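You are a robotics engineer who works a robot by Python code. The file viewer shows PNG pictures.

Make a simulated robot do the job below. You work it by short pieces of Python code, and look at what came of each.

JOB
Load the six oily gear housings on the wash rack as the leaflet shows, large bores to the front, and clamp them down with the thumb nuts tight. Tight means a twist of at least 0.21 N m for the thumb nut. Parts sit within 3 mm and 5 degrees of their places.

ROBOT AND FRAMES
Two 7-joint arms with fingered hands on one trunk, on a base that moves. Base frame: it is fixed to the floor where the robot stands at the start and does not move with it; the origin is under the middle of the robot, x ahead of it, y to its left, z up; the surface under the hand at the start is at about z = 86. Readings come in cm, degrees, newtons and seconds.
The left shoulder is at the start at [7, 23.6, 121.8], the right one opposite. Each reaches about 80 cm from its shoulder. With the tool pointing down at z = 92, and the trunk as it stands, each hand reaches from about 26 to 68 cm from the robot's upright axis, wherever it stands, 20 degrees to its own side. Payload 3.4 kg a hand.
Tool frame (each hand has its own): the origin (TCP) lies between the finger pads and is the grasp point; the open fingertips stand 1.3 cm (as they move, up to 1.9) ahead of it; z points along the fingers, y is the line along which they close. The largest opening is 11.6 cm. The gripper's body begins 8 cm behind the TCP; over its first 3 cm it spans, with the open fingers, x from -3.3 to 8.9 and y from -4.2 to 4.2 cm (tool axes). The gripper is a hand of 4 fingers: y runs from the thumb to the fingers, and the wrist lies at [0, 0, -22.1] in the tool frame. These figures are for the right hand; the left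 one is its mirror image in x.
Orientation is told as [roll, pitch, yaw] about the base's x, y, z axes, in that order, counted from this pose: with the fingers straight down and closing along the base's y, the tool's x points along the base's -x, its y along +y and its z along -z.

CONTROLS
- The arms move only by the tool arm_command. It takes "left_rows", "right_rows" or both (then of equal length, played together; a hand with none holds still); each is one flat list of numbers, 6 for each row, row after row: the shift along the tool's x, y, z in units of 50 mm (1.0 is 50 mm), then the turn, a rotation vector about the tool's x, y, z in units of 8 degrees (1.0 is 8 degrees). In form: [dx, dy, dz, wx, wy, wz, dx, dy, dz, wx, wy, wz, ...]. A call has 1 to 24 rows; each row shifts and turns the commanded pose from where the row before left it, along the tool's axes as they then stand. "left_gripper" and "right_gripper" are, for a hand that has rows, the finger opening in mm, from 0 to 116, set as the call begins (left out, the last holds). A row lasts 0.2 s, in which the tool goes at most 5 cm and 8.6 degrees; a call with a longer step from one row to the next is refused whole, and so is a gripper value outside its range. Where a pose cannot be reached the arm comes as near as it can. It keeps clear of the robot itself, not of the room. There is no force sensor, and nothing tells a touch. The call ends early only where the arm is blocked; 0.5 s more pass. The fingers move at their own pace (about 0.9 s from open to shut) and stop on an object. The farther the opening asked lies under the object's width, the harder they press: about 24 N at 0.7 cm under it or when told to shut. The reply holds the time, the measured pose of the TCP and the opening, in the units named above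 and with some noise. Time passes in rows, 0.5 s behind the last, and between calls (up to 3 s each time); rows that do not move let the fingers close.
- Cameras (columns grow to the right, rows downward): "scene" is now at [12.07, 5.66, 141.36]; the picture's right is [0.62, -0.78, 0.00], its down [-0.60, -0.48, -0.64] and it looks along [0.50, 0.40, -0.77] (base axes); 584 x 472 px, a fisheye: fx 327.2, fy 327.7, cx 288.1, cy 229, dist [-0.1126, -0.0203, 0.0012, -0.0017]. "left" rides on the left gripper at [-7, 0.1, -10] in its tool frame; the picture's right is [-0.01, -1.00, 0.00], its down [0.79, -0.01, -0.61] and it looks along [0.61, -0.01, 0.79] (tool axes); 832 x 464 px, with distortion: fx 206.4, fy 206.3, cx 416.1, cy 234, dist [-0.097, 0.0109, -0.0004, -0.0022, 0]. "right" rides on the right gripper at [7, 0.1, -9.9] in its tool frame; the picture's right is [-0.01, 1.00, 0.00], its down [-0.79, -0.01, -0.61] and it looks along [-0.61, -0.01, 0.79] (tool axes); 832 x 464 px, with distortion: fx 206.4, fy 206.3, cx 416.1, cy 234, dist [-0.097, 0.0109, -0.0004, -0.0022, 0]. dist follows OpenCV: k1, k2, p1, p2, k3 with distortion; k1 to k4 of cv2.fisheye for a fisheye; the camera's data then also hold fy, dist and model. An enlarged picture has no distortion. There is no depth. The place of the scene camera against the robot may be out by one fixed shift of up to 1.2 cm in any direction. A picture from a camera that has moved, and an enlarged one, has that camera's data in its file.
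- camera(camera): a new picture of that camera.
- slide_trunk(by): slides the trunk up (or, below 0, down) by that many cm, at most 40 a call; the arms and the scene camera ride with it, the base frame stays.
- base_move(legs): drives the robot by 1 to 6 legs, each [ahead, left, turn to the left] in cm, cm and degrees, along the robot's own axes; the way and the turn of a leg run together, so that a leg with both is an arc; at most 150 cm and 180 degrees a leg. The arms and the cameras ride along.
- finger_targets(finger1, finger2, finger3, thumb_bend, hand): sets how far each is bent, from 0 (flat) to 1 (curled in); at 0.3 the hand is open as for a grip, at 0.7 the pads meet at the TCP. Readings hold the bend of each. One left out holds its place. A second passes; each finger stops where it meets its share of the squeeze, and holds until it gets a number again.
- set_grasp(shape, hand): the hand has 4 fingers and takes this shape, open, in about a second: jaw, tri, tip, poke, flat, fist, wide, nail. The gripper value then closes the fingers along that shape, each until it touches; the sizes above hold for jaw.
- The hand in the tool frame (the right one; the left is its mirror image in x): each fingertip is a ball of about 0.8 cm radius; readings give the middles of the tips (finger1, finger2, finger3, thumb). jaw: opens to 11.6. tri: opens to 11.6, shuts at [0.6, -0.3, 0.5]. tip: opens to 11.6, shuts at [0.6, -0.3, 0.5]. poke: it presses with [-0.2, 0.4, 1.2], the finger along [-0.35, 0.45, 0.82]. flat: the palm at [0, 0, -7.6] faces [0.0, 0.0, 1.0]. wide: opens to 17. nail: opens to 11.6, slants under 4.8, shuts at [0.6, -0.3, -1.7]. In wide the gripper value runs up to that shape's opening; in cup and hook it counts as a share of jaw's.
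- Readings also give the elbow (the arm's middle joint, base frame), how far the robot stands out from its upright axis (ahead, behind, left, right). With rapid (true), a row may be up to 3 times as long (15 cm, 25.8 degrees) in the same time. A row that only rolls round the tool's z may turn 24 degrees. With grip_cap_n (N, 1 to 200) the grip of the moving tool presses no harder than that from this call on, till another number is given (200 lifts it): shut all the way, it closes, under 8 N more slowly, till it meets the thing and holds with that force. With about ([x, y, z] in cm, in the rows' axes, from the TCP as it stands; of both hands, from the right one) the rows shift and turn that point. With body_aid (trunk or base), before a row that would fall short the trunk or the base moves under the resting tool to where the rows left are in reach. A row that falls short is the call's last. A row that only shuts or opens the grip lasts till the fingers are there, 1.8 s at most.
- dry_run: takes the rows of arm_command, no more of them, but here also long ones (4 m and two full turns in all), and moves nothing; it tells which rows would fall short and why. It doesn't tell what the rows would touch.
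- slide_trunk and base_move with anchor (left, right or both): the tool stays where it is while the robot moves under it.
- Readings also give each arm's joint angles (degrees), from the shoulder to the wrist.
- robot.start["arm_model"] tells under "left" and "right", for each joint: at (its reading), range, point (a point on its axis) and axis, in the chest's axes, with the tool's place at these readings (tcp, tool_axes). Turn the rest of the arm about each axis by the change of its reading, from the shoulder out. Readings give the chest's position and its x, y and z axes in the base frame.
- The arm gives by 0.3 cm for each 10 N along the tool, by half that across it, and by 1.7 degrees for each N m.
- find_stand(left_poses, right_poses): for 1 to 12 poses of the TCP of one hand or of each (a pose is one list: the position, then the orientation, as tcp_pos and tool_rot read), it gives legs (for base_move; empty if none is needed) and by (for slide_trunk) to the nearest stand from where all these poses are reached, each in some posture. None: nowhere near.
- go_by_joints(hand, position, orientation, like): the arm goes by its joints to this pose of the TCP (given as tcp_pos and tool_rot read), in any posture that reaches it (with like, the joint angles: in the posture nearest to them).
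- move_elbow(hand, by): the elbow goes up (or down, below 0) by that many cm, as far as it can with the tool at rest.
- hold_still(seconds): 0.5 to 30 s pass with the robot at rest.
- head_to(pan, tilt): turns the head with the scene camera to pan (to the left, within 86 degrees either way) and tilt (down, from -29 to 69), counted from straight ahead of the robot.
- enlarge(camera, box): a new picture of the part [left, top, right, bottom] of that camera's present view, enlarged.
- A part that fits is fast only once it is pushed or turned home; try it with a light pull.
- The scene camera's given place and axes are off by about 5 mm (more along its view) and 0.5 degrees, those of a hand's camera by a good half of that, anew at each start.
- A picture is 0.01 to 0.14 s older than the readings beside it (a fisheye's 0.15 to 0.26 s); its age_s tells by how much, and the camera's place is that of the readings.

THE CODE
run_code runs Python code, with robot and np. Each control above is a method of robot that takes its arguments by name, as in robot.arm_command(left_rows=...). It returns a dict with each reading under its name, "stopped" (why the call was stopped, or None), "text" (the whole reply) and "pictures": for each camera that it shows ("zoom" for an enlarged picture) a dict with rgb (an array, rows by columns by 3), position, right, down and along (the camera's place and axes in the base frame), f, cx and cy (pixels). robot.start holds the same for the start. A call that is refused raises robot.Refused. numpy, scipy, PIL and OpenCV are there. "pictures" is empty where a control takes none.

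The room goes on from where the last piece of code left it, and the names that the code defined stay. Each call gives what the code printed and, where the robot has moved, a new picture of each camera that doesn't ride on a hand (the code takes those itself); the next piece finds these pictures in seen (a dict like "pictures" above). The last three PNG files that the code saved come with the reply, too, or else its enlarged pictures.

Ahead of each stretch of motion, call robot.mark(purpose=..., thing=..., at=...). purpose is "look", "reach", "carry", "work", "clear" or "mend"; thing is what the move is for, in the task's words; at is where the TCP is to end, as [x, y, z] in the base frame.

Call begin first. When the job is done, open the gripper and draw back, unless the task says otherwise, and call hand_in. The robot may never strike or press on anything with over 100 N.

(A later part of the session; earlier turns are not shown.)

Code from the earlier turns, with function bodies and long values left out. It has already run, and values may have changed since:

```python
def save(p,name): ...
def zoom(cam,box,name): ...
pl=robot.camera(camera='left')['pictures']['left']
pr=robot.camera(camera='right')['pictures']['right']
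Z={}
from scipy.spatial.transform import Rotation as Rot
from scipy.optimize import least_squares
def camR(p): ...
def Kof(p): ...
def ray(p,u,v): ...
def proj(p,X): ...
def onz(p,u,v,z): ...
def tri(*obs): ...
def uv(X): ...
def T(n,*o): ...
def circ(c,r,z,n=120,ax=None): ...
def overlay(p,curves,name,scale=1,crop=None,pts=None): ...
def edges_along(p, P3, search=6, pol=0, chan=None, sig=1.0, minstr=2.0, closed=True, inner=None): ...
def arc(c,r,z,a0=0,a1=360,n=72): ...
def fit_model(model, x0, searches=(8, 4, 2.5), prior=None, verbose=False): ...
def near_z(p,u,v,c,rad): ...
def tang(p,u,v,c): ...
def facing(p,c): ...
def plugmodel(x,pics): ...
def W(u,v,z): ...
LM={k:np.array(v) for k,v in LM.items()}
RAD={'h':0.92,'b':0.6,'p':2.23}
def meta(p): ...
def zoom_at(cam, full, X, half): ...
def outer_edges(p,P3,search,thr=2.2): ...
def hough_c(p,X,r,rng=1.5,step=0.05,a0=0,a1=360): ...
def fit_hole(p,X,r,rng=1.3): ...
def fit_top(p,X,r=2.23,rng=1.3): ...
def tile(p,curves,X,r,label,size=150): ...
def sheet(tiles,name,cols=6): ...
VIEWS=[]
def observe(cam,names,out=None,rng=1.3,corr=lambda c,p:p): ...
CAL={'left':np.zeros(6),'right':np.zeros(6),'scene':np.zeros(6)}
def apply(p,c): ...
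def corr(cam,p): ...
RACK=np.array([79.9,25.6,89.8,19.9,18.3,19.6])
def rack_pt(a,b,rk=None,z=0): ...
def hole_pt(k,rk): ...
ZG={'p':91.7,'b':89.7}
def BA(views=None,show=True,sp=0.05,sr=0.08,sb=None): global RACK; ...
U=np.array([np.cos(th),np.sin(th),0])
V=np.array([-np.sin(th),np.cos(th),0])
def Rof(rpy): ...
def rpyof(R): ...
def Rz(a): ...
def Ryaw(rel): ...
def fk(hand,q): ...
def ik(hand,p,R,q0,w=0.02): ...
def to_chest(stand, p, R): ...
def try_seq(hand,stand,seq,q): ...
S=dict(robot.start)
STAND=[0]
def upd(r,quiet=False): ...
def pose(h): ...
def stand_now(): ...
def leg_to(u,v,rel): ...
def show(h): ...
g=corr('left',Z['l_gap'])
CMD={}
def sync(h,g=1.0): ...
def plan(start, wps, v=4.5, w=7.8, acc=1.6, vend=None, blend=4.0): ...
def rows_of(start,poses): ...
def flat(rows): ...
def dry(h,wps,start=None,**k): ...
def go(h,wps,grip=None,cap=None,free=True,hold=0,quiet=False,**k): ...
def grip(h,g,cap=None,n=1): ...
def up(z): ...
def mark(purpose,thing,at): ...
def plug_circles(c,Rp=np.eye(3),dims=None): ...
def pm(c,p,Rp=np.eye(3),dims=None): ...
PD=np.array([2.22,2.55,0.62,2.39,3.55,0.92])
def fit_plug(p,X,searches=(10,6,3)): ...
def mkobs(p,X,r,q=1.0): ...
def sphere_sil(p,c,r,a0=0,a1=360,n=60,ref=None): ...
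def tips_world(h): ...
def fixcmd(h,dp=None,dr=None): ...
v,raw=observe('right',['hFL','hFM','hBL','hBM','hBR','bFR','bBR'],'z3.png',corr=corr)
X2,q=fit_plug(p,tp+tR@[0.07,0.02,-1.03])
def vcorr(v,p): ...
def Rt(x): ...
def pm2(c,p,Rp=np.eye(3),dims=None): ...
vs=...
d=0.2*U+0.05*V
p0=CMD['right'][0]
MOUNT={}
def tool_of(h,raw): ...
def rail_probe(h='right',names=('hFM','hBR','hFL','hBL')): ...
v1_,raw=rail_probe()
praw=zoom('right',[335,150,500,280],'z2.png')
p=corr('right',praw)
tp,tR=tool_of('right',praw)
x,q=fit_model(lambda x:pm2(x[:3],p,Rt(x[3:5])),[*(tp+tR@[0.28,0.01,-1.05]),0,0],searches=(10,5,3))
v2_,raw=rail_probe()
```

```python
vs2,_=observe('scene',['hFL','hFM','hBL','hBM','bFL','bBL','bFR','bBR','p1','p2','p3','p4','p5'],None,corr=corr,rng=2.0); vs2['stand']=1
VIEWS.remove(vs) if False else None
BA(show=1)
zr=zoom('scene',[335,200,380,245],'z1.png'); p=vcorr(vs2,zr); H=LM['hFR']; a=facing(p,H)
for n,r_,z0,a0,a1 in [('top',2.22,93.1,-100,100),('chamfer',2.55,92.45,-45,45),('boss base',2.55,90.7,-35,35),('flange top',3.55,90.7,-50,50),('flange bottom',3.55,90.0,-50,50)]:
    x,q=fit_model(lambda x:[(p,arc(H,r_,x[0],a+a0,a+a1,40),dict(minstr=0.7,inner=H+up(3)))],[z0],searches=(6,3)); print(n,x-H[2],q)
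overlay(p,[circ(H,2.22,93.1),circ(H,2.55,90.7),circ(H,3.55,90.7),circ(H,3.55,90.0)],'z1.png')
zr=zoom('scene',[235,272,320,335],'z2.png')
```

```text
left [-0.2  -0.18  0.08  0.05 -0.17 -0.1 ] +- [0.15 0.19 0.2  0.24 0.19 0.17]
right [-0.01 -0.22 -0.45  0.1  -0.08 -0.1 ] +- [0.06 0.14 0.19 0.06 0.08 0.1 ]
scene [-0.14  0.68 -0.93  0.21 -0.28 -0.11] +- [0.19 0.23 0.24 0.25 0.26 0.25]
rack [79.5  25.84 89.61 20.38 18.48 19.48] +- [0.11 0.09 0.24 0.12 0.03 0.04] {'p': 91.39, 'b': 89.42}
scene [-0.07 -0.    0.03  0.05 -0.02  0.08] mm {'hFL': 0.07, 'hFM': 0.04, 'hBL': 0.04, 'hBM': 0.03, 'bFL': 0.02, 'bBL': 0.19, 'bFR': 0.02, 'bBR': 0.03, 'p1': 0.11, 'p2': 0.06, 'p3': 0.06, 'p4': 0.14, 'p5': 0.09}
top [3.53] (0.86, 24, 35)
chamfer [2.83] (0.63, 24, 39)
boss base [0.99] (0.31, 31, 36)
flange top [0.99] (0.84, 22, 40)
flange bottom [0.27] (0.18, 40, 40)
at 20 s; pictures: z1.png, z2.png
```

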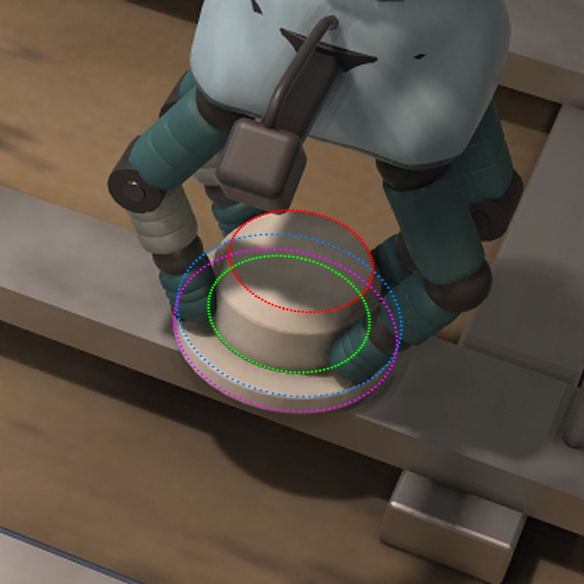

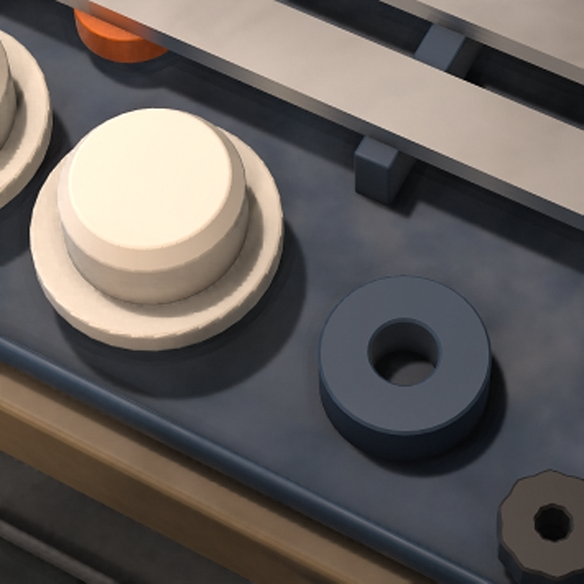

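```python
PD=np.array([2.22,2.55,0.67,2.48,3.55,0.72]); RAD['q']=2.22
_fit_top=fit_top
def observe(cam,names,out=None,rng=1.3,corr=corr,qmin=0.7,keep=True):
    raw=robot.camera(camera=cam)['pictures'][cam]; full=corr(cam,raw); obs={}; tiles=[]
    for k in names:
        r=RAD[k[0]]; p=zoom_at(cam,full,LM[k],r+1.5)
        if p is None: continue
        p=corr(cam,p)
        try: X,rr,q=(fit_top if k[0] in 'pq' else fit_hole)(p,LM[k],r,rng)
        except Exception as ex: continue
        good=q>=qmin and abs(rr-r)<0.06
        if good: obs[k]=mkobs(p,X,rr,q)
        tiles.append(tile(p,[arc(X,rr,X[2],n=24)],X,r,f'{k} {q:.2f} r{rr:.2f}'+('' if good else ' X'),size=120))
    v=dict(cam=cam,meta=meta(raw),obs=obs,stand=STAND[0])
    if keep: VIEWS.append(v)
    if out: sheet(tiles,out,cols=7)
    return v,raw
def go_q(h,wps,**k):
    import io,contextlib
    b=io.StringIO()
    try:
        with contextlib.redirect_stdout(b): r=go(h,wps,**k)
    finally: print('\n'.join(l for l in b.getvalue().split('\n') if l and 'joints allow' not in l or 'short' in l))
    return r
def release_and_pick(k,yaw,lift=4.5):
    p0=CMD['right'][0]; P=LM[k]; g=P+up(-1.1); zc=max(p0[2]+lift,96.5)
    mark('clear','white locating plug',p0+up(lift)); grip('right',58,n=1)
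    mark('reach','white locating plug',g)
    go_q('right',[(np.r_[p0[:2],zc],None,3),(np.r_[g[:2],zc],Ryaw(yaw)),(g,None,2.2)],blend=2.5)
    sync('right',0.5)
def look_plug(name='z2.png',v=None):
    praw=zoom('right',[335,150,500,280],name); p=corr('right',praw) if v is None else vcorr(v,praw); tp,tR=tool_of('right',praw)
    X0,sc=hough_c(p,tp+tR@[0.1,0.1,-1.15],2.22,0.7,0.04)
    x,q=fit_model(lambda x:pm2(x[:3],p,Rt(x[3:5])),[*X0,0,0],searches=(9,5,3),prior=lambda x:x[3:5]/3)
    overlay(p,[m[1] for m in pm2(x[:3],p,Rt(x[3:5]))],name)
    print('plug top',uv(x[:3]),'tilt',uv([x[3],x[4],0])[:2],q,'in tool',(x[:3]-tp)@tR); return x
def carry_plug(hk,names,yaw=0):
    H=LM[hk]; mark('carry','white locating plug',H+up(2.2)); p0=CMD['right'][0]
    go_q('right',[(np.r_[p0[:2],98.0],None,2.8),(np.r_[H[:2]-1.5*U[:2],98.0],Ryaw(yaw)),(H+up(5.6),None,2)],blend=2.5)
    v,raw=observe('right',names,'z3.png'); BA(VIEWS,show=1)
    x=look_plug(v=v); tip=x[:3]+Rt(x[3:5])@[0,0,-4.6]; d=LM[hk]-tip; print('hole - tip',uv(d)); return x,d
def insert_plug(hk,x,d):
    p0=CMD['right'][0]; dz=LM[hk][2]+3.3-x[2]; dd=np.r_[d[:2],0]
    go_q('right',[(p0+dd+up(-0.9),None,1.2),(p0+dd+up(dz-0.25),None,0.8)],blend=0.4)
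    x2=look_plug('z1.png'); print('seat error',uv(x2[:3]-LM[hk]-up(3.3))); return x2
mark('work','white locating plug',CMD['right'][0]+up(-0.5))
go_q('right',[(CMD['right'][0]+up(-0.5),None)],v=0.6)
release_and_pick('p5',35)
x=look_plug()
```

```text
1 rows; meas-cmd uvz [ 0.02 -0.1   0.3 ] rot [-0.1 -0.2 -0.2]
right t 20.8 uvz [ 74.01 -21.97  91.63] rot rel [-0.1 -0.2 -0.2] gap 3.74 q [  97   96 -110  107   85  -77   -9] elbow [ 66.2 -51.1 120.6] stand [ 16.26 -38.94  69.2  121.61]
gap 5.89 tips [[1.89, 3.73, 0.52], [-1.85, 3.65, 0.47], [-1.85, -3.67, 0.52], [1.78, -3.76, 0.57]]
12 rows; meas-cmd uvz [-0.27 -0.07  0.11] rot [ 0.02  0.14 -0.2 ]
right t 25.4 uvz [ 49.43 -10.83  90.4 ] rot rel [ 0.1  0.1 34.8] gap 5.82 q [  91   61 -109  123   80  -74    8] elbow [ 67.3 -34.2 120.9] stand [ 16.25 -38.94  69.2  121.9 ]
plug top [ 49.67 -10.85  91.31] tilt [-0.12  0.45] (0.47, 109, 155) in tool [-0.17  0.07 -1.13]
at 25 s; pictures: scene, z2.png
```

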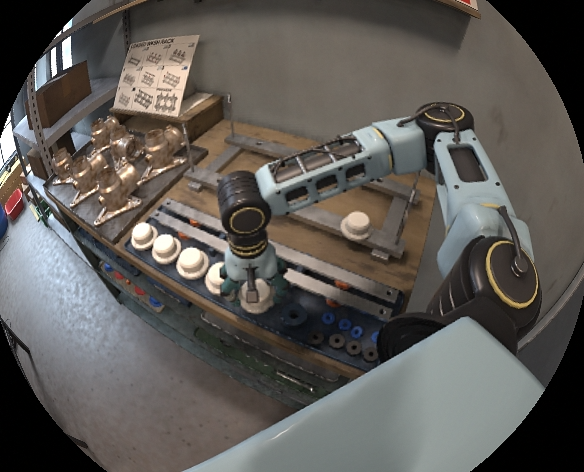

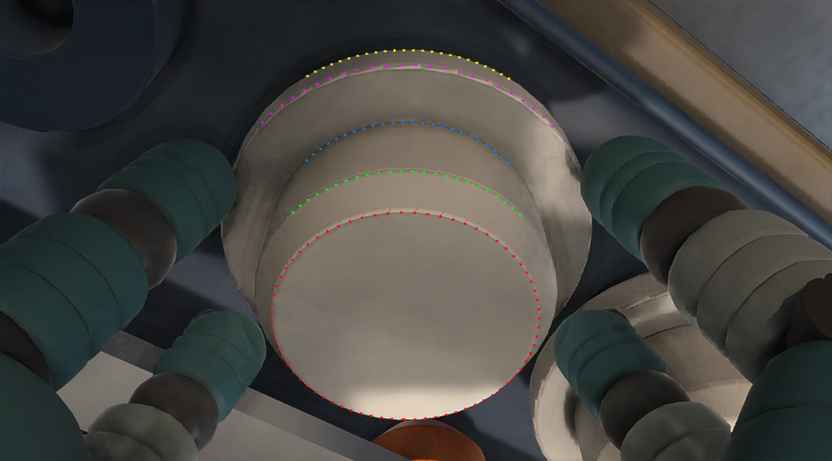

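```python
LM['qFR']=LM['hFR']+up(3.3); ZG['q']=LM['qFR'][2]
grip('right',0,cap=12)
x,d=carry_plug('hFM',['hFL','hBL','hBM','hBR','qFR'])
```

```text
gap 3.63 tips [[1.91, 2.49, 0.38], [-1.93, 2.53, 0.4], [-1.96, -2.53, 0.38], [1.83, -2.54, 0.33]]
12 rows; meas-cmd uvz [ 0.09 -0.19  0.09] rot [ 0.   0.1 -0.1]
right t 30.7 uvz [73.87 -3.67 95.3 ] rot rel [ 0.   0.1 -0.1] gap 3.59 q [  93   59 -103   72   95  -81   -8] elbow [ 67.1 -33.3 121.9] stand [ 16.25 -38.94  69.2  121.48]
left [-0.18 -0.19  0.07  0.05 -0.17 -0.09] +- [0.15 0.19 0.2  0.24 0.18 0.17]
right [-0.01 -0.23 -0.46  0.1  -0.09 -0.09] +- [0.06 0.14 0.19 0.06 0.07 0.09]
scene [-0.15  0.69 -0.93  0.22 -0.27 -0.11] +- [0.19 0.23 0.24 0.25 0.25 0.25]
rack [79.49 25.81 89.64 20.36 18.47 19.47] +- [0.09 0.08 0.23 0.1  0.02 0.04] {'p': 91.41, 'b': 89.44, 'q': 92.72}
right [-0.    0.01 -0.02 -0.    0.02  0.02] mm {'hFL': 0.02, 'hBM': 0.06, 'qFR': 0.0}
plug top [74.07 -3.6  96.33] tilt [ 0.5  -0.33] (0.42, 113, 147) in tool [-0.13  0.14 -1.11]
hole - tip [-0.33  0.05 -2.09]
at 31 s; pictures: scene, z3.png, z2.png
```

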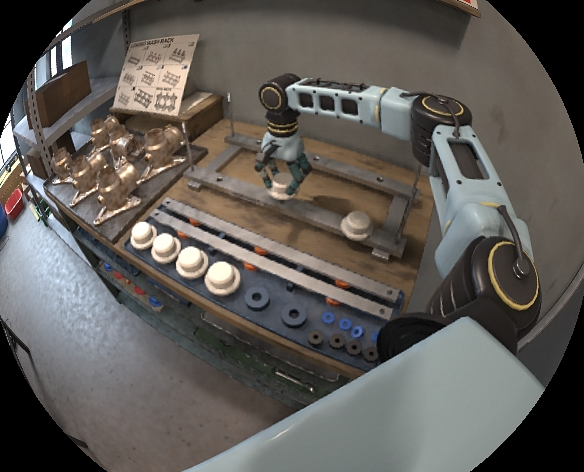

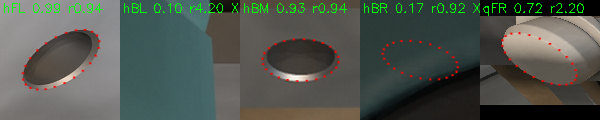

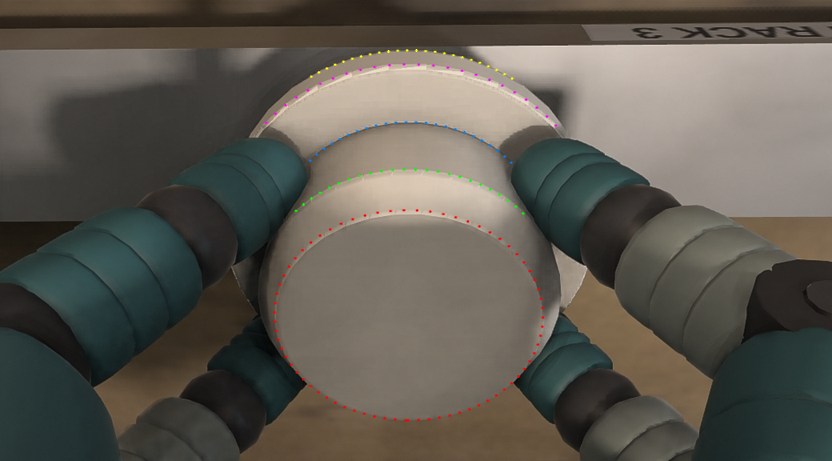

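```python
MOUNT['right']=(np.array([7,0.1,-9.9]),MOUNT['right'][1]); MOUNT['left']=(np.array([-7,0.1,-10.]),MOUNT['left'][1])
x2=insert_plug('hFM',x,d)
```

```text
5 rows; meas-cmd uvz [ 0.05 -0.13  0.17] rot [-0.  -0.1 -0.1]
right t 32.4 uvz [73.51 -3.57 91.74] rot rel [ 0.  -0.1 -0.1] gap 3.58 q [  90   57 -105   71   95  -76   -8] elbow [ 66.7 -32.5 121.4] stand [ 16.26 -38.94  69.2  121.74]
plug top [73.61 -3.47 92.86] tilt [ 0.67 -0.68] (0.37, 122, 150) in tool [-0.05 -0.01 -1.02]
seat error [-0.16  0.04 -0.08]
at 32 s; pictures: scene, z1.png
```

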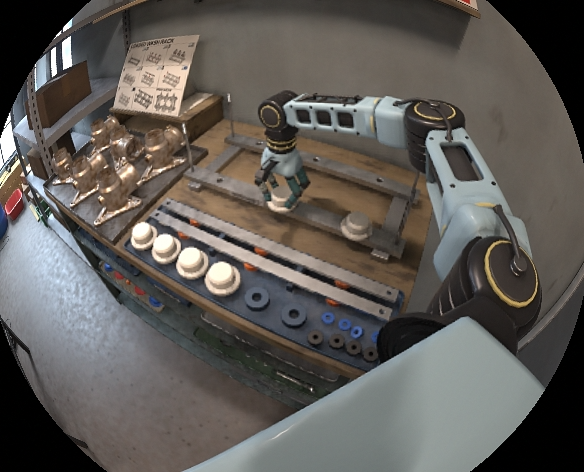

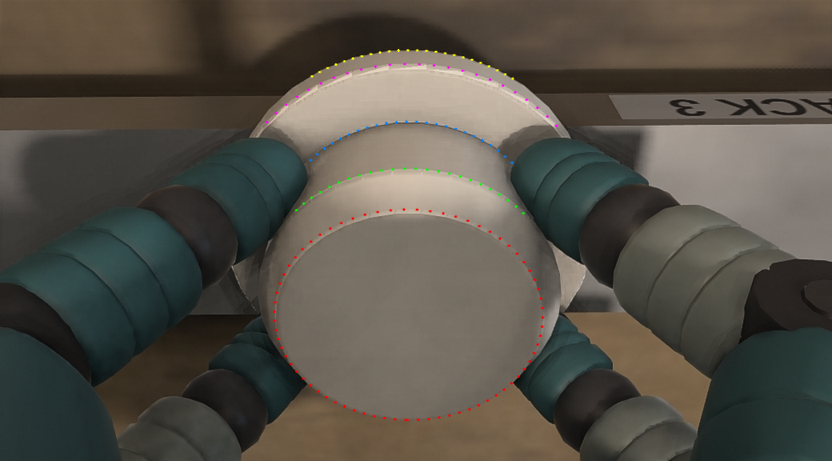

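```python
LM['qFM']=LM['hFM']+up(3.3)
release_and_pick('p4',35)
x=look_plug('z1.png')
tp,tR=pose('right')
assert np.linalg.norm((x[:3]-tp)[:2])<0.5
grip('right',0,cap=12)
x,d=carry_plug('hBR',['hFL','hBL','hBM','qFR','qFM'])
```

```text
gap 5.89 tips [[1.84, 3.75, 0.38], [-1.91, 3.72, 0.38], [-1.9, -3.76, 0.41], [1.89, -3.73, 0.35]]
12 rows; meas-cmd uvz [0.15 0.15 0.09] rot [-0.06  0.08 -0.2 ]
right t 36.6 uvz [49.81 -2.72 90.4 ] rot rel [-0.   0.1 34.8] gap 5.81 q [  90   47 -106  104   86  -74    2] elbow [ 65.3 -28.1 120.7] stand [ 16.25 -38.94  69.2  121.66]
plug top [49.61 -2.84 91.38] tilt [-0.17  0.45] (0.49, 111, 155) in tool [ 0.25  0.04 -1.  ]
gap 3.74 tips [[1.88, 2.84, 0.5], [-1.92, 2.28, 0.36], [-1.9, -2.23, 0.39], [1.93, -2.7, 0.5]]
17 rows; meas-cmd uvz [0.09 0.01 0.05] rot [-0.1  0.  -0.1]
right t 42.8 uvz [ 93.32 -21.99  95.29] rot rel [-0.1  0.  -0.1] gap 3.75 q [  91   71 -103   42   99  -82  -50] elbow [ 68.3 -39.1 121.2] stand [ 16.25 -38.94  69.2  121.72]
left [-0.18 -0.19  0.07  0.05 -0.17 -0.1 ] +- [0.15 0.19 0.2  0.24 0.18 0.17]
right [-0.   -0.23 -0.46  0.09 -0.09 -0.12] +- [0.06 0.14 0.19 0.06 0.06 0.08]
scene [-0.15  0.69 -0.93  0.22 -0.27 -0.12] +- [0.19 0.23 0.24 0.25 0.25 0.25]
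rack [79.5  25.83 89.64 20.37 18.48 19.48] +- [0.08 0.08 0.23 0.09 0.02 0.03] {'p': 91.41, 'b': 89.44, 'q': 92.72}
right [-0.01 -0.01 -0.02 -0.06 -0.    0.07] mm {'hBL': 0.18, 'hBM': 0.07}
plug top [ 92.92 -21.87  96.49] tilt [-0.57 -1.4 ] (0.33, 139, 168) in tool [ 0.37  0.07 -1.03]
hole - tip [ 0.22 -0.07 -2.25]
at 43 s; pictures: scene, z1.png, z3.png, z2.png
```

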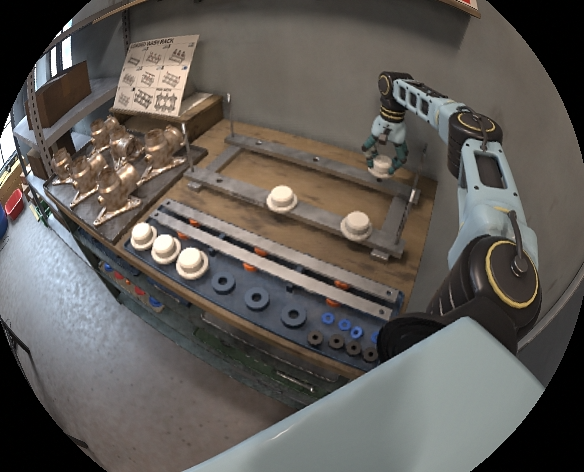

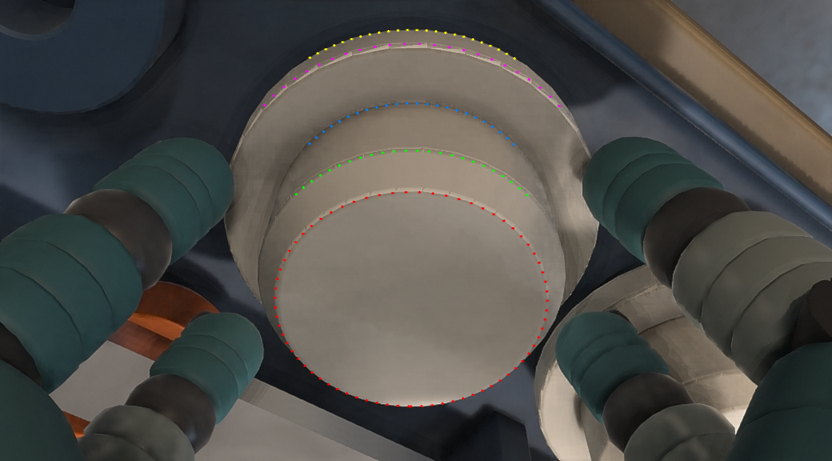

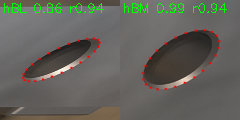

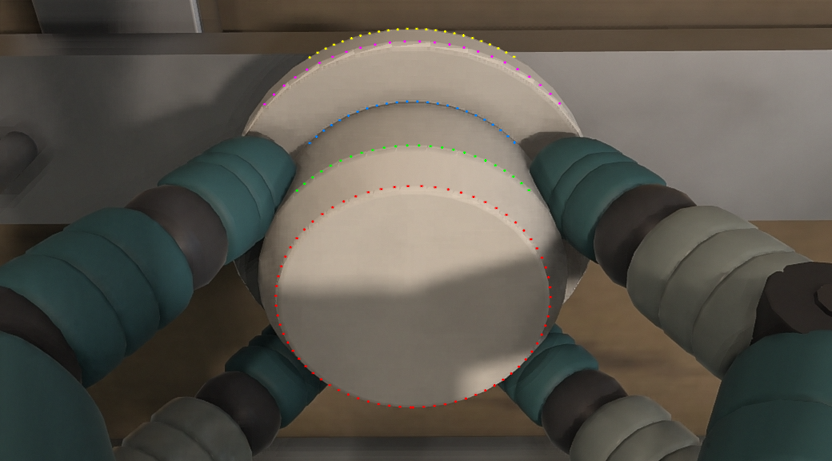

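```python
x2=insert_plug('hBR',x,d+0.04*U)
```

```text
5 rows; meas-cmd uvz [0.05 0.01 0.3 ] rot [ 0.1  0.1 -0.2]
right t 44.6 uvz [ 93.54 -22.05  91.75] rot rel [ 0.1  0.1 -0.2] gap 3.75 q [  84   68 -102   36  104  -78  -54] elbow [ 67.9 -37.7 119.5] stand [ 16.26 -38.94  69.2  121.79]
plug top [ 93.26 -21.96  92.85] tilt [-0.21 -0.88] (0.33, 135, 169) in tool [ 0.34  0.05 -1.06]
seat error [ 0.01  0.03 -0.09]
at 45 s; pictures: scene, z1.png
```

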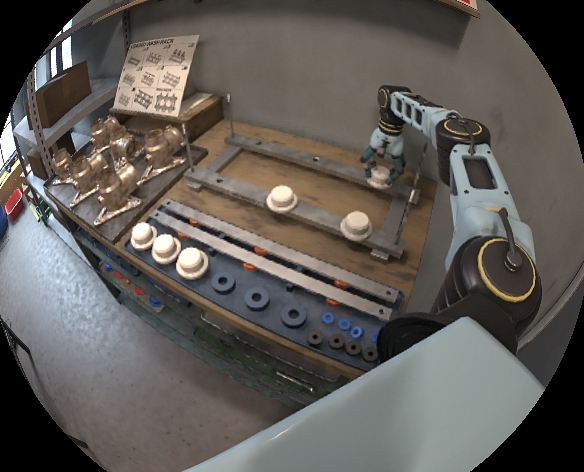

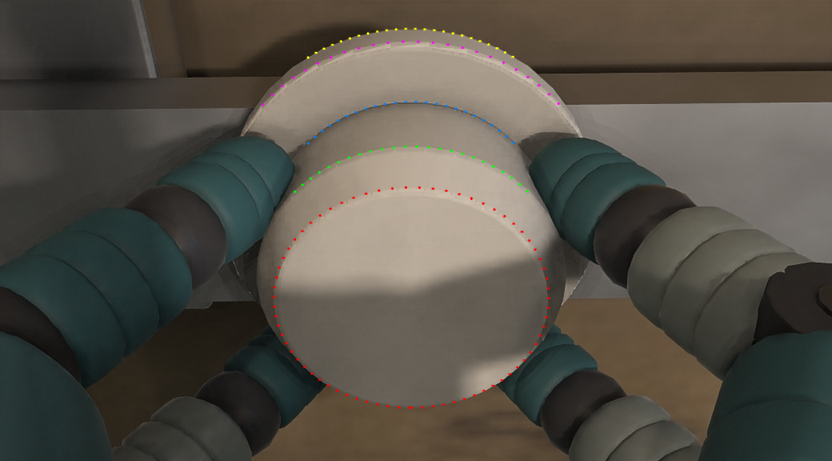

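```python
LM['qBR']=LM['hBR']+up(3.3)
def base_to(u,v,rel,**k):
    old=np.array(S['robot x, y, heading'],float); leg=leg_to(u,v,rel)
    r=upd(robot.base_move(legs=[leg],**k)); new=np.array(S['robot x, y, heading'],float)
    print('leg',leg,'->',stand_now(),[l for l in r['text'].split('\n') if 'short' in l or 'bump' in l or 'block' in l])
    Rr=Rz(new[2]-old[2])
    for h in CMD:
        if k.get('anchor') in (h,'both'): continue
        p,R=CMD[h]; CMD[h]=(Rr@(p-[old[0],old[1],0])+[new[0],new[1],0],Rr@R)
    STAND[0]+=1; return r
p0=CMD['right'][0]
mark('clear','white locating plug',p0+up(6)); grip('right',58)
go_q('right',[(p0+up(6),None,3)])
g=LM['p3']+up(-1.1); mark('reach','white locating plug',g)
base_to(19,-18.5,70); sync('right',0.5); sync('left',0.5)
v,raw=observe('right',['hFL','hBL','qFR','qFM','qBR'],'z3.png')
for k,o in v['obs'].items(): print(k,uv(o['X'])-uv(LM[k]),round(o['q'],2))
go_q('right',[(np.r_[g[:2],97.0],Ryaw(35)),(g,None,2.2)],blend=2.5); sync('right',0.5)
x=look_plug('z1.png')
```

```text
gap 5.9 tips [[1.93, 3.81, 0.55], [-1.89, 3.61, 0.59], [-1.92, -3.69, 0.53], [1.92, -3.67, 0.54]]
code26:27: RuntimeWarning: divide by zero encountered in divide
  tt=np.r_[0,np.cumsum(2*ds/(vm[1:]+vm[:-1]))]; N=max(1,int(np.ceil(tt[-1])))

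Traceback (most recent call last):
  File "code42", line 14, in <module>
    go_q('right',[(p0+up(6),None,3)])
    ~~~~^^^^^^^^^^^^^^^^^^^^^^^^^^^^^
  File "code37", line 23, in go_q
    with contextlib.redirect_stdout(b): r=go(h,wps,**k)
                                          ~~^^^^^^^^^^^
  File "code26", line 40, in go
    poses=plan(CMD[h],wps,**k); poses+= [poses[-1]]*hold
  File "code26", line 27, in plan
    tt=np.r_[0,np.cumsum(2*ds/(vm[1:]+vm[:-1]))]; N=max(1,int(np.ceil(tt[-1])))
                                                          ~~~^^^^^^^^^^^^^^^^^
OverflowError: cannot convert float infinity to integer
at 46 s; pictures: scene
```

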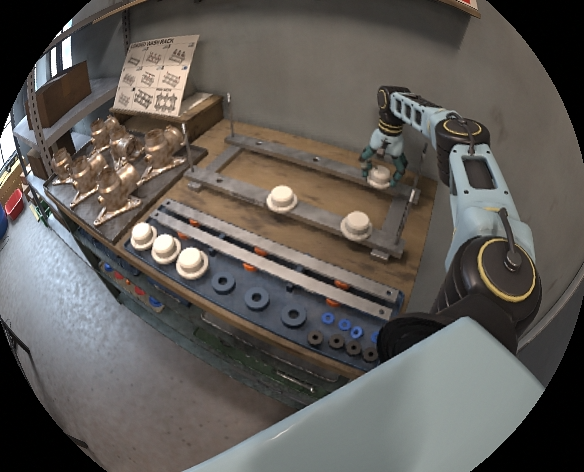

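```python
_plan=plan
def plan(start,wps,**k):
    if 'v' in k: k['v']=float(k['v'])
    return _plan(start,[tuple(w_[:2])+tuple(float(z) for z in w_[2:]) for w_ in wps],**k)
go_q('right',[(p0+up(6),None,3)])
g=LM['p3']+up(-1.1); mark('reach','white locating plug',g)
base_to(19,-18.5,70); sync('right',0.5); sync('left',0.5)
v,raw=observe('right',['hFL','hBL','qFR','qFM','qBR'],'z3.png')
for k,o in v['obs'].items(): print(k,uv(o['X'])-uv(LM[k]),round(o['q'],2))
go_q('right',[(np.r_[g[:2],97.0],Ryaw(35)),(g,None,2.2)],blend=2.5); sync('right',0.5)
x=look_plug('z1.png')
```

```text
4 rows; meas-cmd uvz [ 0.19 -0.02  0.02] rot [-0.2  0.  -0. ]
right t 47.5 uvz [ 93.68 -22.08  97.47] rot rel [-0.2  0.  -0. ] gap 5.85 q [  92   71 -100   40   96  -85  -51] elbow [ 68.4 -38.5 122. ] stand [ 16.26 -38.94  69.2  121.75]
leg [20.11, 4.55, 0.8] -> [ 18.88 -18.72  70.4  121.78] []
hBL [0.1  0.17 0.  ] 0.99
qBR [0.09 0.27 0.  ] 0.72
16 rows; meas-cmd uvz [-0.01 -0.18  0.02] rot [-0.13 -0.34 -0.4 ]
right t 54.6 uvz [49.62  4.83 90.33] rot rel [-0.3 -0.2 34.6] gap 5.83 q [  85   67 -106  135   74  -77   15] elbow [ 70.6 -16.2 120.3] stand [ 18.88 -18.72  70.4  122.02]
plug top [49.54  5.05 91.48] tilt [-0.66 -0.58] (0.54, 91, 162) in tool [ 0.06  0.07 -1.03]
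at 55 s; pictures: scene, z3.png, z1.png
```

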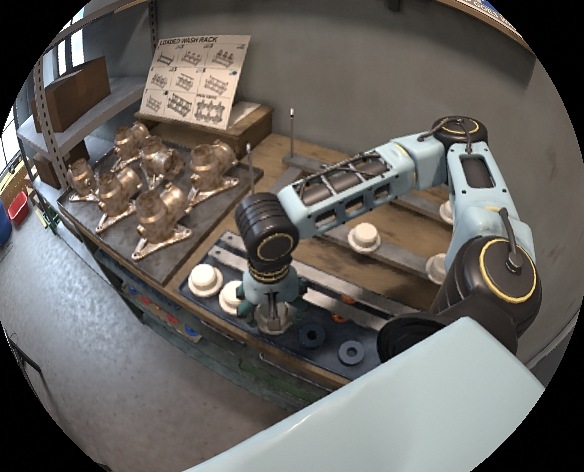

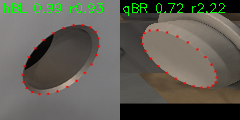

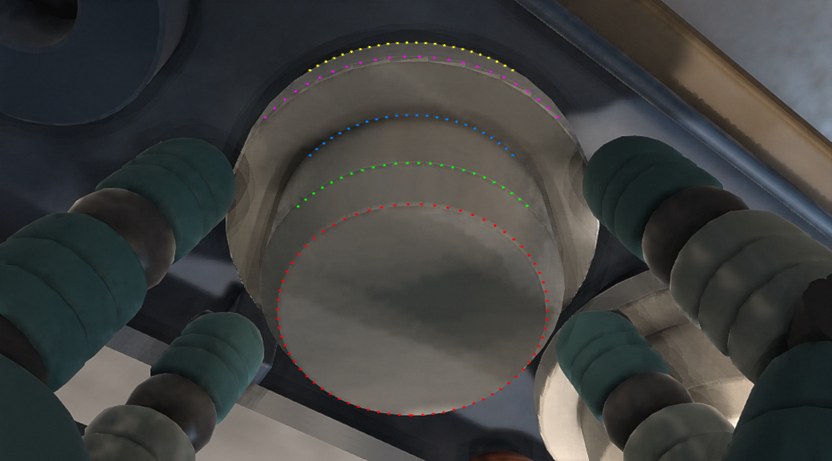

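```python
grip('right',0,cap=12)
x,d=carry_plug('hBM',['hFL','hBL','qBR','qFR','qFM'])
```

```text
gap 3.67 tips [[1.87, 2.76, 0.38], [-1.92, 2.67, 0.41], [-1.9, -2.39, 0.41], [1.91, -2.51, 0.5]]
16 rows; meas-cmd uvz [0.02 0.1  0.1 ] rot [0.  0.  0.1]
right t 61.0 uvz [93.28 -3.41 95.34] rot rel [0.  0.  0.1] gap 3.62 q [  93   83 -103   60   95  -82  -43] elbow [ 70.6 -23.9 121.3] stand [ 18.88 -18.72  70.4  121.74]
left [-0.21 -0.17  0.08  0.04 -0.15 -0.13] +- [0.15 0.19 0.2  0.23 0.18 0.17]
right [-0.   -0.23 -0.44  0.08 -0.08 -0.18] +- [0.06 0.14 0.19 0.06 0.06 0.07]
scene [-0.14  0.7  -0.94  0.24 -0.29 -0.15] +- [0.19 0.23 0.24 0.25 0.25 0.25]
rack [79.52 25.89 89.64 20.42 18.49 19.5 ] +- [0.07 0.07 0.23 0.08 0.02 0.03] {'p': 91.39, 'b': 89.42, 'q': 92.58}
right [ 0.   -0.05 -0.06 -0.08 -0.   -0.01] mm {'hBL': 0.1}
plug top [93.22 -3.15 96.45] tilt [-0.17 -0.51] (0.41, 140, 167) in tool [ 0.16  0.08 -0.95]
hole - tip [ 0.05 -0.28 -2.21]
at 61 s; pictures: scene, z3.png, z2.png
```

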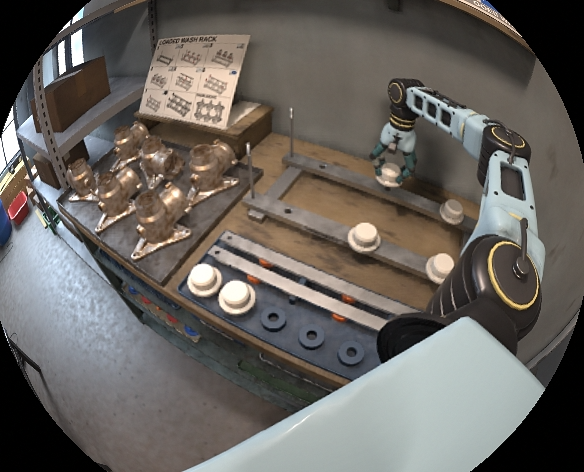

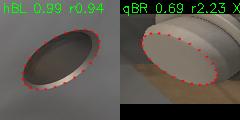

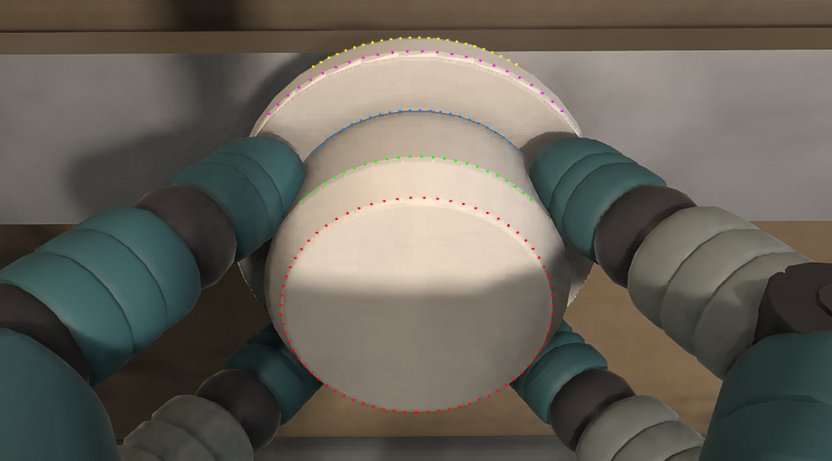

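```python
SO={}
def so_apply(o,R,s):
    Rs=Rz(s[2]); c=np.array([RACK0[0],RACK0[1],0]); return Rs@(o-c)+c+[s[0],s[1],0],Rs@R
RACK0=RACK.copy()
def BA(views=None,show=True,sp=0.06,sr=0.08):
    global RACK
    views=VIEWS if views is None else views
    free=sorted({k for v in views for k in v['obs'] if k[0] not in 'hq'}); groups=sorted({k[0] for k in free if k[0] in ZG})
    cams=['left','right','scene']; stands=sorted({v.get('stand',0) for v in views})
    x0=np.r_[np.concatenate([CAL[c] for c in cams]),RACK,[ZG[g] for g in groups],np.concatenate([LM[k] for k in free]),np.concatenate([SO.get(s,np.zeros(3)) for s in stands]),np.concatenate([v.get('d',np.zeros(6)) for v in views])]
    def unpack(x):
        i=24;zg=dict(zip(groups,x[i:i+len(groups)]));i+=len(groups)
        L={k:x[i+3*j:i+3*j+3] for j,k in enumerate(free)};i+=3*len(free)
        for k in ['FL','FM','FR','BL','BM','BR']: L['h'+k]=hole_pt('h'+k,x[18:24]); L['q'+k]=L['h'+k]+up(3.27)
        so={s:x[i+3*j:i+3*j+3] for j,s in enumerate(stands)};i+=3*len(stands)
        return dict(zip(cams,x[:18].reshape(3,6))),x[18:24],zg,L,so,x[i:].reshape(-1,6)
    base=[(np.array(v['meta']['position']),camR(apply(v['meta'],np.zeros(6)))) for v in views]
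    MM=[]
    for v in views:
        ks=list(v['obs']); m=np.array([[*v['obs'][k]['xy'],1] for k in ks]).reshape(-1,3); MM.append((ks,m/np.linalg.norm(m,axis=1)[:,None],np.array([v['obs'][k].get('s',{'q':0.045,'t':0.02}.get(k[0],0.012)) for k in ks])))
    def res(x,det=False):
        C,rk,zg,L,so,D=unpack(x); r=[];per=[]
        Rc={c:Rot.from_rotvec(np.radians(C[c][3:])).as_matrix() for c in cams}; Rd=Rot.from_rotvec(np.radians(D[:,3:])).as_matrix()
        SR={s:Rz(so[s][2]) for s in stands}; c0=np.array([RACK0[0],RACK0[1],0])
        for v,d,(o,R),Rn,(ks,m,sg) in zip(views,D,base,Rd,MM):
            s=v.get('stand',0); o2=SR[s]@(o+R@C[v['cam']][:3]+d[:3]-c0)+c0+[so[s][0],so[s][1],0]; R2=SR[s]@Rn@R@Rc[v['cam']]
            if ks:
                c=(np.array([L[k] for k in ks])-o2)@R2
                e=np.cross(c,m); r.append((e/(sg+0.0003*np.linalg.norm(c,axis=1))[:,None]).ravel())
                if det: per.append(dict(zip(ks,np.round(np.linalg.norm(e,axis=1)*10,2))))
            else: per.append({})
            r.append(d/(np.r_[[sp]*3,[sr]*3]*(6 if v['cam']=='scene' else 1)))
        for c in cams: r.append(C[c]/(np.r_[[.7]*3,[.5]*3] if c=='scene' else np.r_[[.25]*3,[.3]*3]))
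        for s in stands: r.append(so[s]/SOP)
        r.append(np.array([(L[k][2]-zg[k[0]])/0.02 for k in free if k[0] in zg]))
        return per if det else np.concatenate(r)
    sol=least_squares(res,x0,loss='soft_l1',f_scale=2.0,x_scale='jac',max_nfev=25)
    C,rk,zg,L,so,D=unpack(sol.x); CAL.update({c:C[c].copy() for c in cams}); RACK=rk.copy(); ZG.update(zg); LM.update({k:v.copy() for k,v in L.items()}); SO.update({s:so[s].copy() for s in so})
    for v,d in zip(views,D): v['d']=d.copy()
    sd=np.sqrt(np.diag(np.linalg.pinv(sol.jac.T@sol.jac)))
    if show:
        for i,c in enumerate(cams):
            if c==views[-1]['cam'] or show>1: print(c,CAL[c],'+-',sd[6*i:6*i+6])
        print('rack',RACK,{k:round(float(v),2) for k,v in ZG.items()},'stands',{s:np.round(SO[s],2).tolist() for s in stands[-3:]})
        for v,pe in list(zip(views,res(sol.x,True)))[-show:]: print(v['cam'],v['d'],'mm',{k:float(e) for k,e in pe.items()})
SOP=np.array([0.15,0.15,0.12])
def vcorr(v,p):
    q=corr(v['cam'],p); d=v.get('d',np.zeros(6)); Rn=Rot.from_rotvec(np.radians(d[3:])).as_matrix()
    o,R=so_apply(q['position']+d[:3],Rn@camR(q),SO.get(v.get('stand',0),np.zeros(3)))
    q['position']=o; q['right'],q['down'],q['along']=R.T; return q
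BA(show=3)
v=VIEWS[-1]; x=look_plug(v=v); tip=x[:3]+Rt(x[3:5])@[0,0,-4.6]; d=LM['hBM']-tip; print('hole - tip',uv(d))
```

```text
left [-0.18 -0.18  0.08  0.05 -0.15 -0.12] +- [0.17 0.2  0.2  0.24 0.18 0.18]
right [-0.   -0.21 -0.45  0.1  -0.1  -0.14] +- [0.08 0.15 0.19 0.06 0.07 0.09]
scene [-0.14  0.67 -0.91  0.22 -0.27 -0.13] +- [0.22 0.25 0.27 0.25 0.25 0.25]
rack [79.53 25.91 89.63 20.39 18.48 19.49] {'p': 91.39, 'b': 89.42, 'q': 92.58} stands {0: [0.01, 0.06, -0.01], 1: [0.0, 0.06, 0.01], 2: [-0.01, -0.13, -0.0]}
right [-0.01 -0.01 -0.02 -0.05 -0.01  0.06] mm {'hBL': 0.17, 'hBM': 0.09}
right [-0.01  0.    0.01  0.    0.    0.  ] mm {'hBL': 0.02, 'qBR': 0.04}
right [ 0.01 -0.02 -0.03 -0.03 -0.   -0.01] mm {'hBL': 0.04}
plug top [93.18 -3.24 96.49] tilt [-0.11 -0.51] (0.4, 139, 168) in tool [ 0.19 -0.01 -1.  ]
hole - tip [ 0.09 -0.18 -2.26]
at 61 s; pictures: z2.png
```

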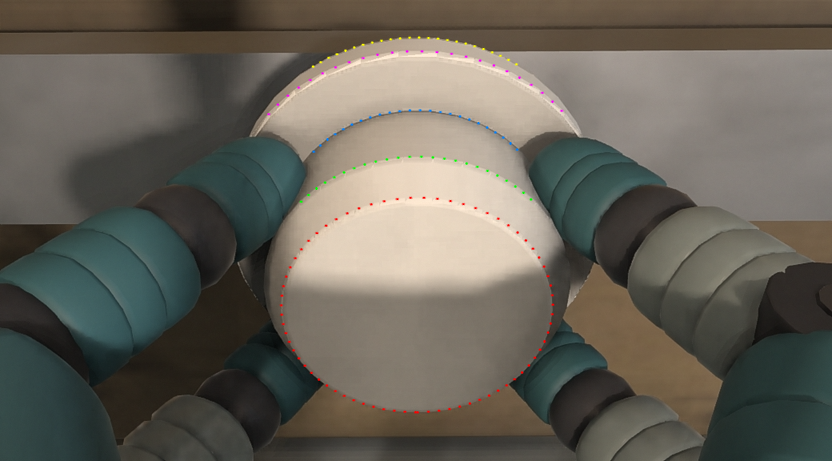

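```python
x2=insert_plug('hBM',x,d)
```

```text
5 rows; meas-cmd uvz [-0.    0.06  0.31] rot [ 0.2 -0.2  0. ]
right t 62.7 uvz [93.35 -3.63 91.74] rot rel [ 0.2 -0.2  0. ] gap 3.59 q [  87   81 -104   57   99  -76  -44] elbow [ 70.5 -22.8 120.6] stand [ 18.88 -18.72  70.4  121.78]
plug top [93.45 -3.37 92.89] tilt [ 0.17 -0.78] (0.34, 142, 167) in tool [ 0.15  0.12 -1.05]
seat error [ 0.13  0.06 -0.04]
at 63 s; pictures: scene, z1.png
```

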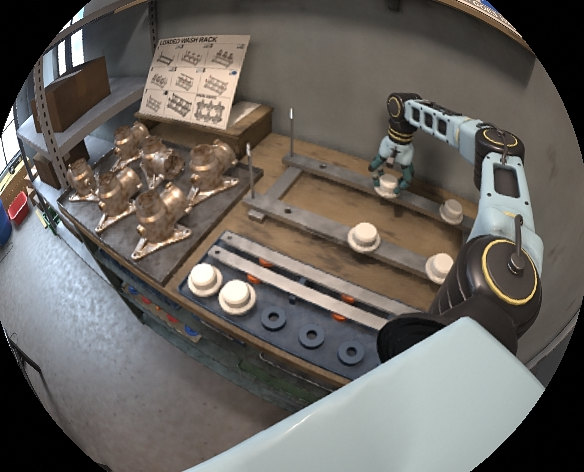

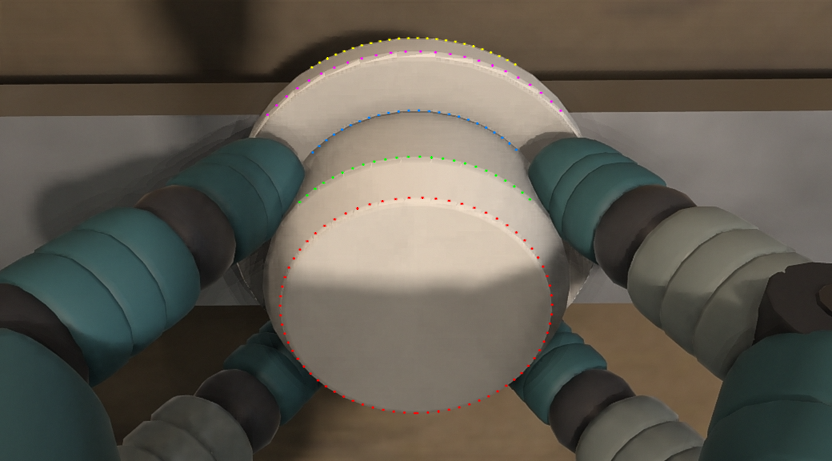

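```python
release_and_pick('p2',35)
x=look_plug('z1.png')
tp,tR=pose('right')
assert np.linalg.norm((x[:3]-tp)[:2])<0.5
grip('right',0,cap=12)
x,d=carry_plug('hFL',['hBL','qBR','qBM','qFR','qFM'])
```

```text
gap 4.73 tips [[1.91, 3.12, 0.47], [-1.86, 3.04, 0.41], [-1.85, -3.2, 0.36], [1.88, -3.12, 0.41]]
17 rows; meas-cmd uvz [-0.09 -0.01 -0.01] rot [0.25 0.17 0.2 ]
right t 69.3 uvz [49.56 12.96 90.29] rot rel [ 0.3  0.  35.2] gap 5.82 q [  86   54 -103  117   80  -76   10] elbow [ 68.6 -10.2 119.8] stand [ 18.88 -18.72  70.4  121.88]
plug top [49.54 12.97 91.43] tilt [-0.16  0.29] (0.39, 97, 143) in tool [ 0.19  0.03 -1.08]
gap 4.45 tips [[1.97, 3.1, 0.56], [-1.9, 2.91, 0.49], [-1.95, -2.96, 0.5], [1.92, -3.08, 0.5]]
11 rows; meas-cmd uvz [ 0.21  0.07 -0.04] rot [-0.1  0.2  0. ]
right t 73.5 uvz [74.04 15.12 95.19] rot rel [-0.1  0.2  0. ] gap 3.79 q [ 90  65 -98  83  91 -82  -2] elbow [ 70.  -15.  121.8] stand [ 18.88 -18.72  70.4  121.85]
right [ 0.02 -0.22 -0.46  0.11 -0.08 -0.2 ] +- [0.08 0.15 0.19 0.06 0.07 0.08]
rack [79.5  25.92 89.63 20.44 18.48 19.5 ] {'p': 91.4, 'b': 89.43, 'q': 92.58} stands {0: [0.0, 0.03, -0.02], 1: [0.0, 0.05, 0.0], 2: [-0.01, -0.08, 0.02]}
right [ 0.02  0.04  0.   -0.01  0.01  0.07] mm {'hBL': 0.08, 'qFM': 0.56}
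plug top [73.53 15.25 96.4 ] tilt [ 0.67 -1.35] (0.37, 120, 155) in tool [ 0.4   0.01 -1.05]
hole - tip [ 0.14 -0.24 -2.16]
at 73 s; pictures: scene, z1.png, z3.png, z2.png
```

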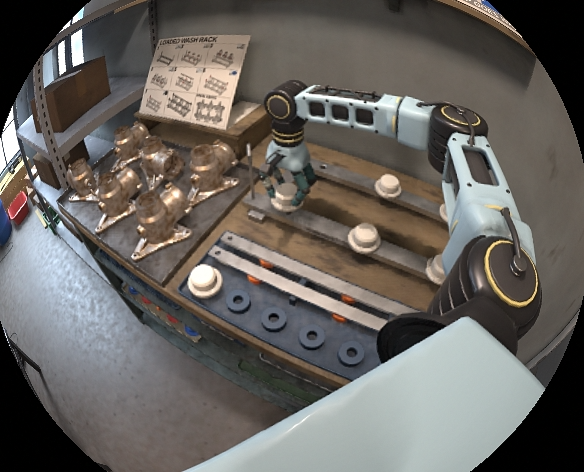

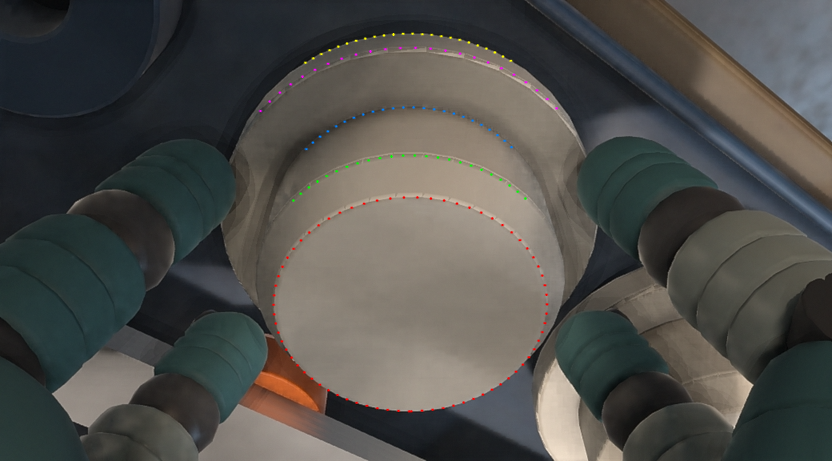

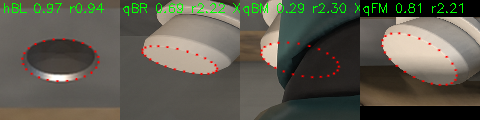

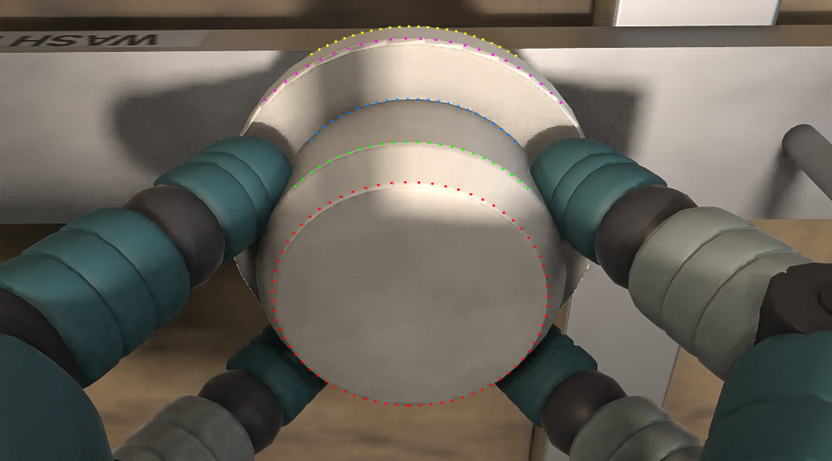

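```python
x2=insert_plug('hFL',x,d+0.04*U+0.04*V)
```

```text
5 rows; meas-cmd uvz [0.03 0.07 0.19] rot [ 0.   0.2 -0.1]
right t 74.9 uvz [74.04 14.92 91.71] rot rel [-0.   0.2 -0.1] gap 3.79 q [ 86  64 -98  81  90 -77  -2] elbow [ 69.9 -14.8 120.4] stand [ 18.88 -18.72  70.4  121.92]
plug top [73.77 15.01 92.81] tilt [-0.03 -0.77] (0.36, 122, 158) in tool [ 0.37  0.08 -1.07]
seat error [-0.01 -0.05 -0.12]
at 75 s; pictures: scene, z1.png
```

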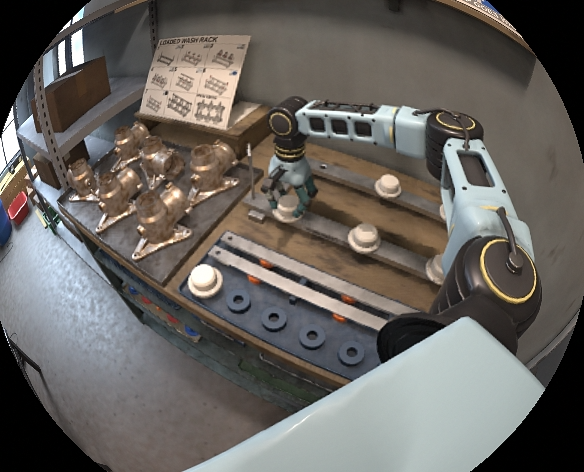

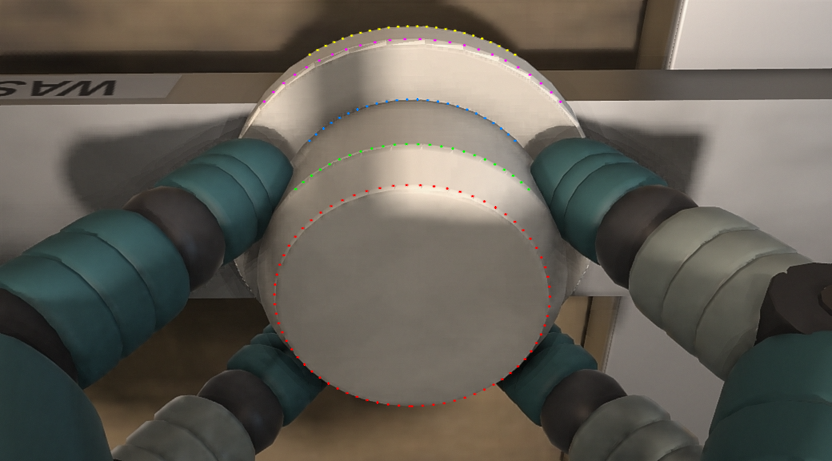

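```python
vs3,raw=observe('scene',['hBL','bFL','bBL','p1','qFM','qBM'],'z3.png',rng=2.0)
BA(show=1)
Z['s3_h1']=vcorr(vs3,zoom('scene',[125,180,205,265],'z1.png'))
Z['s3_h4']=vcorr(vs3,zoom('scene',[135,125,245,215],'z2.png'))
Z['s3_h2']=vcorr(vs3,zoom('scene',[60,120,165,235],'z3.png'))
Z['s3_tFL']=vcorr(vs3,robot.enlarge(camera='scene',box=[225,130,270,175])['pictures']['zoom'])
Z['s3_tBL']=vcorr(vs3,robot.enlarge(camera='scene',box=[270,95,315,140])['pictures']['zoom'])
```

```text
scene [-0.15  0.61 -0.89  0.19 -0.32 -0.18] +- [0.21 0.24 0.25 0.22 0.23 0.23]
rack [79.5  25.92 89.61 20.43 18.48 19.5 ] {'p': 91.38, 'b': 89.41, 'q': 92.58} stands {0: [-0.0, 0.03, -0.02], 1: [0.01, 0.05, 0.0], 2: [-0.0, -0.08, 0.01]}
scene [ 0.12  0.21  0.13 -0.07  0.09  0.13] mm {'hBL': 0.05, 'bFL': 0.34, 'bBL': 0.36, 'p1': 0.65, 'qFM': 0.3, 'qBM': 0.13}
at 75 s; pictures: z1.png, z2.png, z3.png
```

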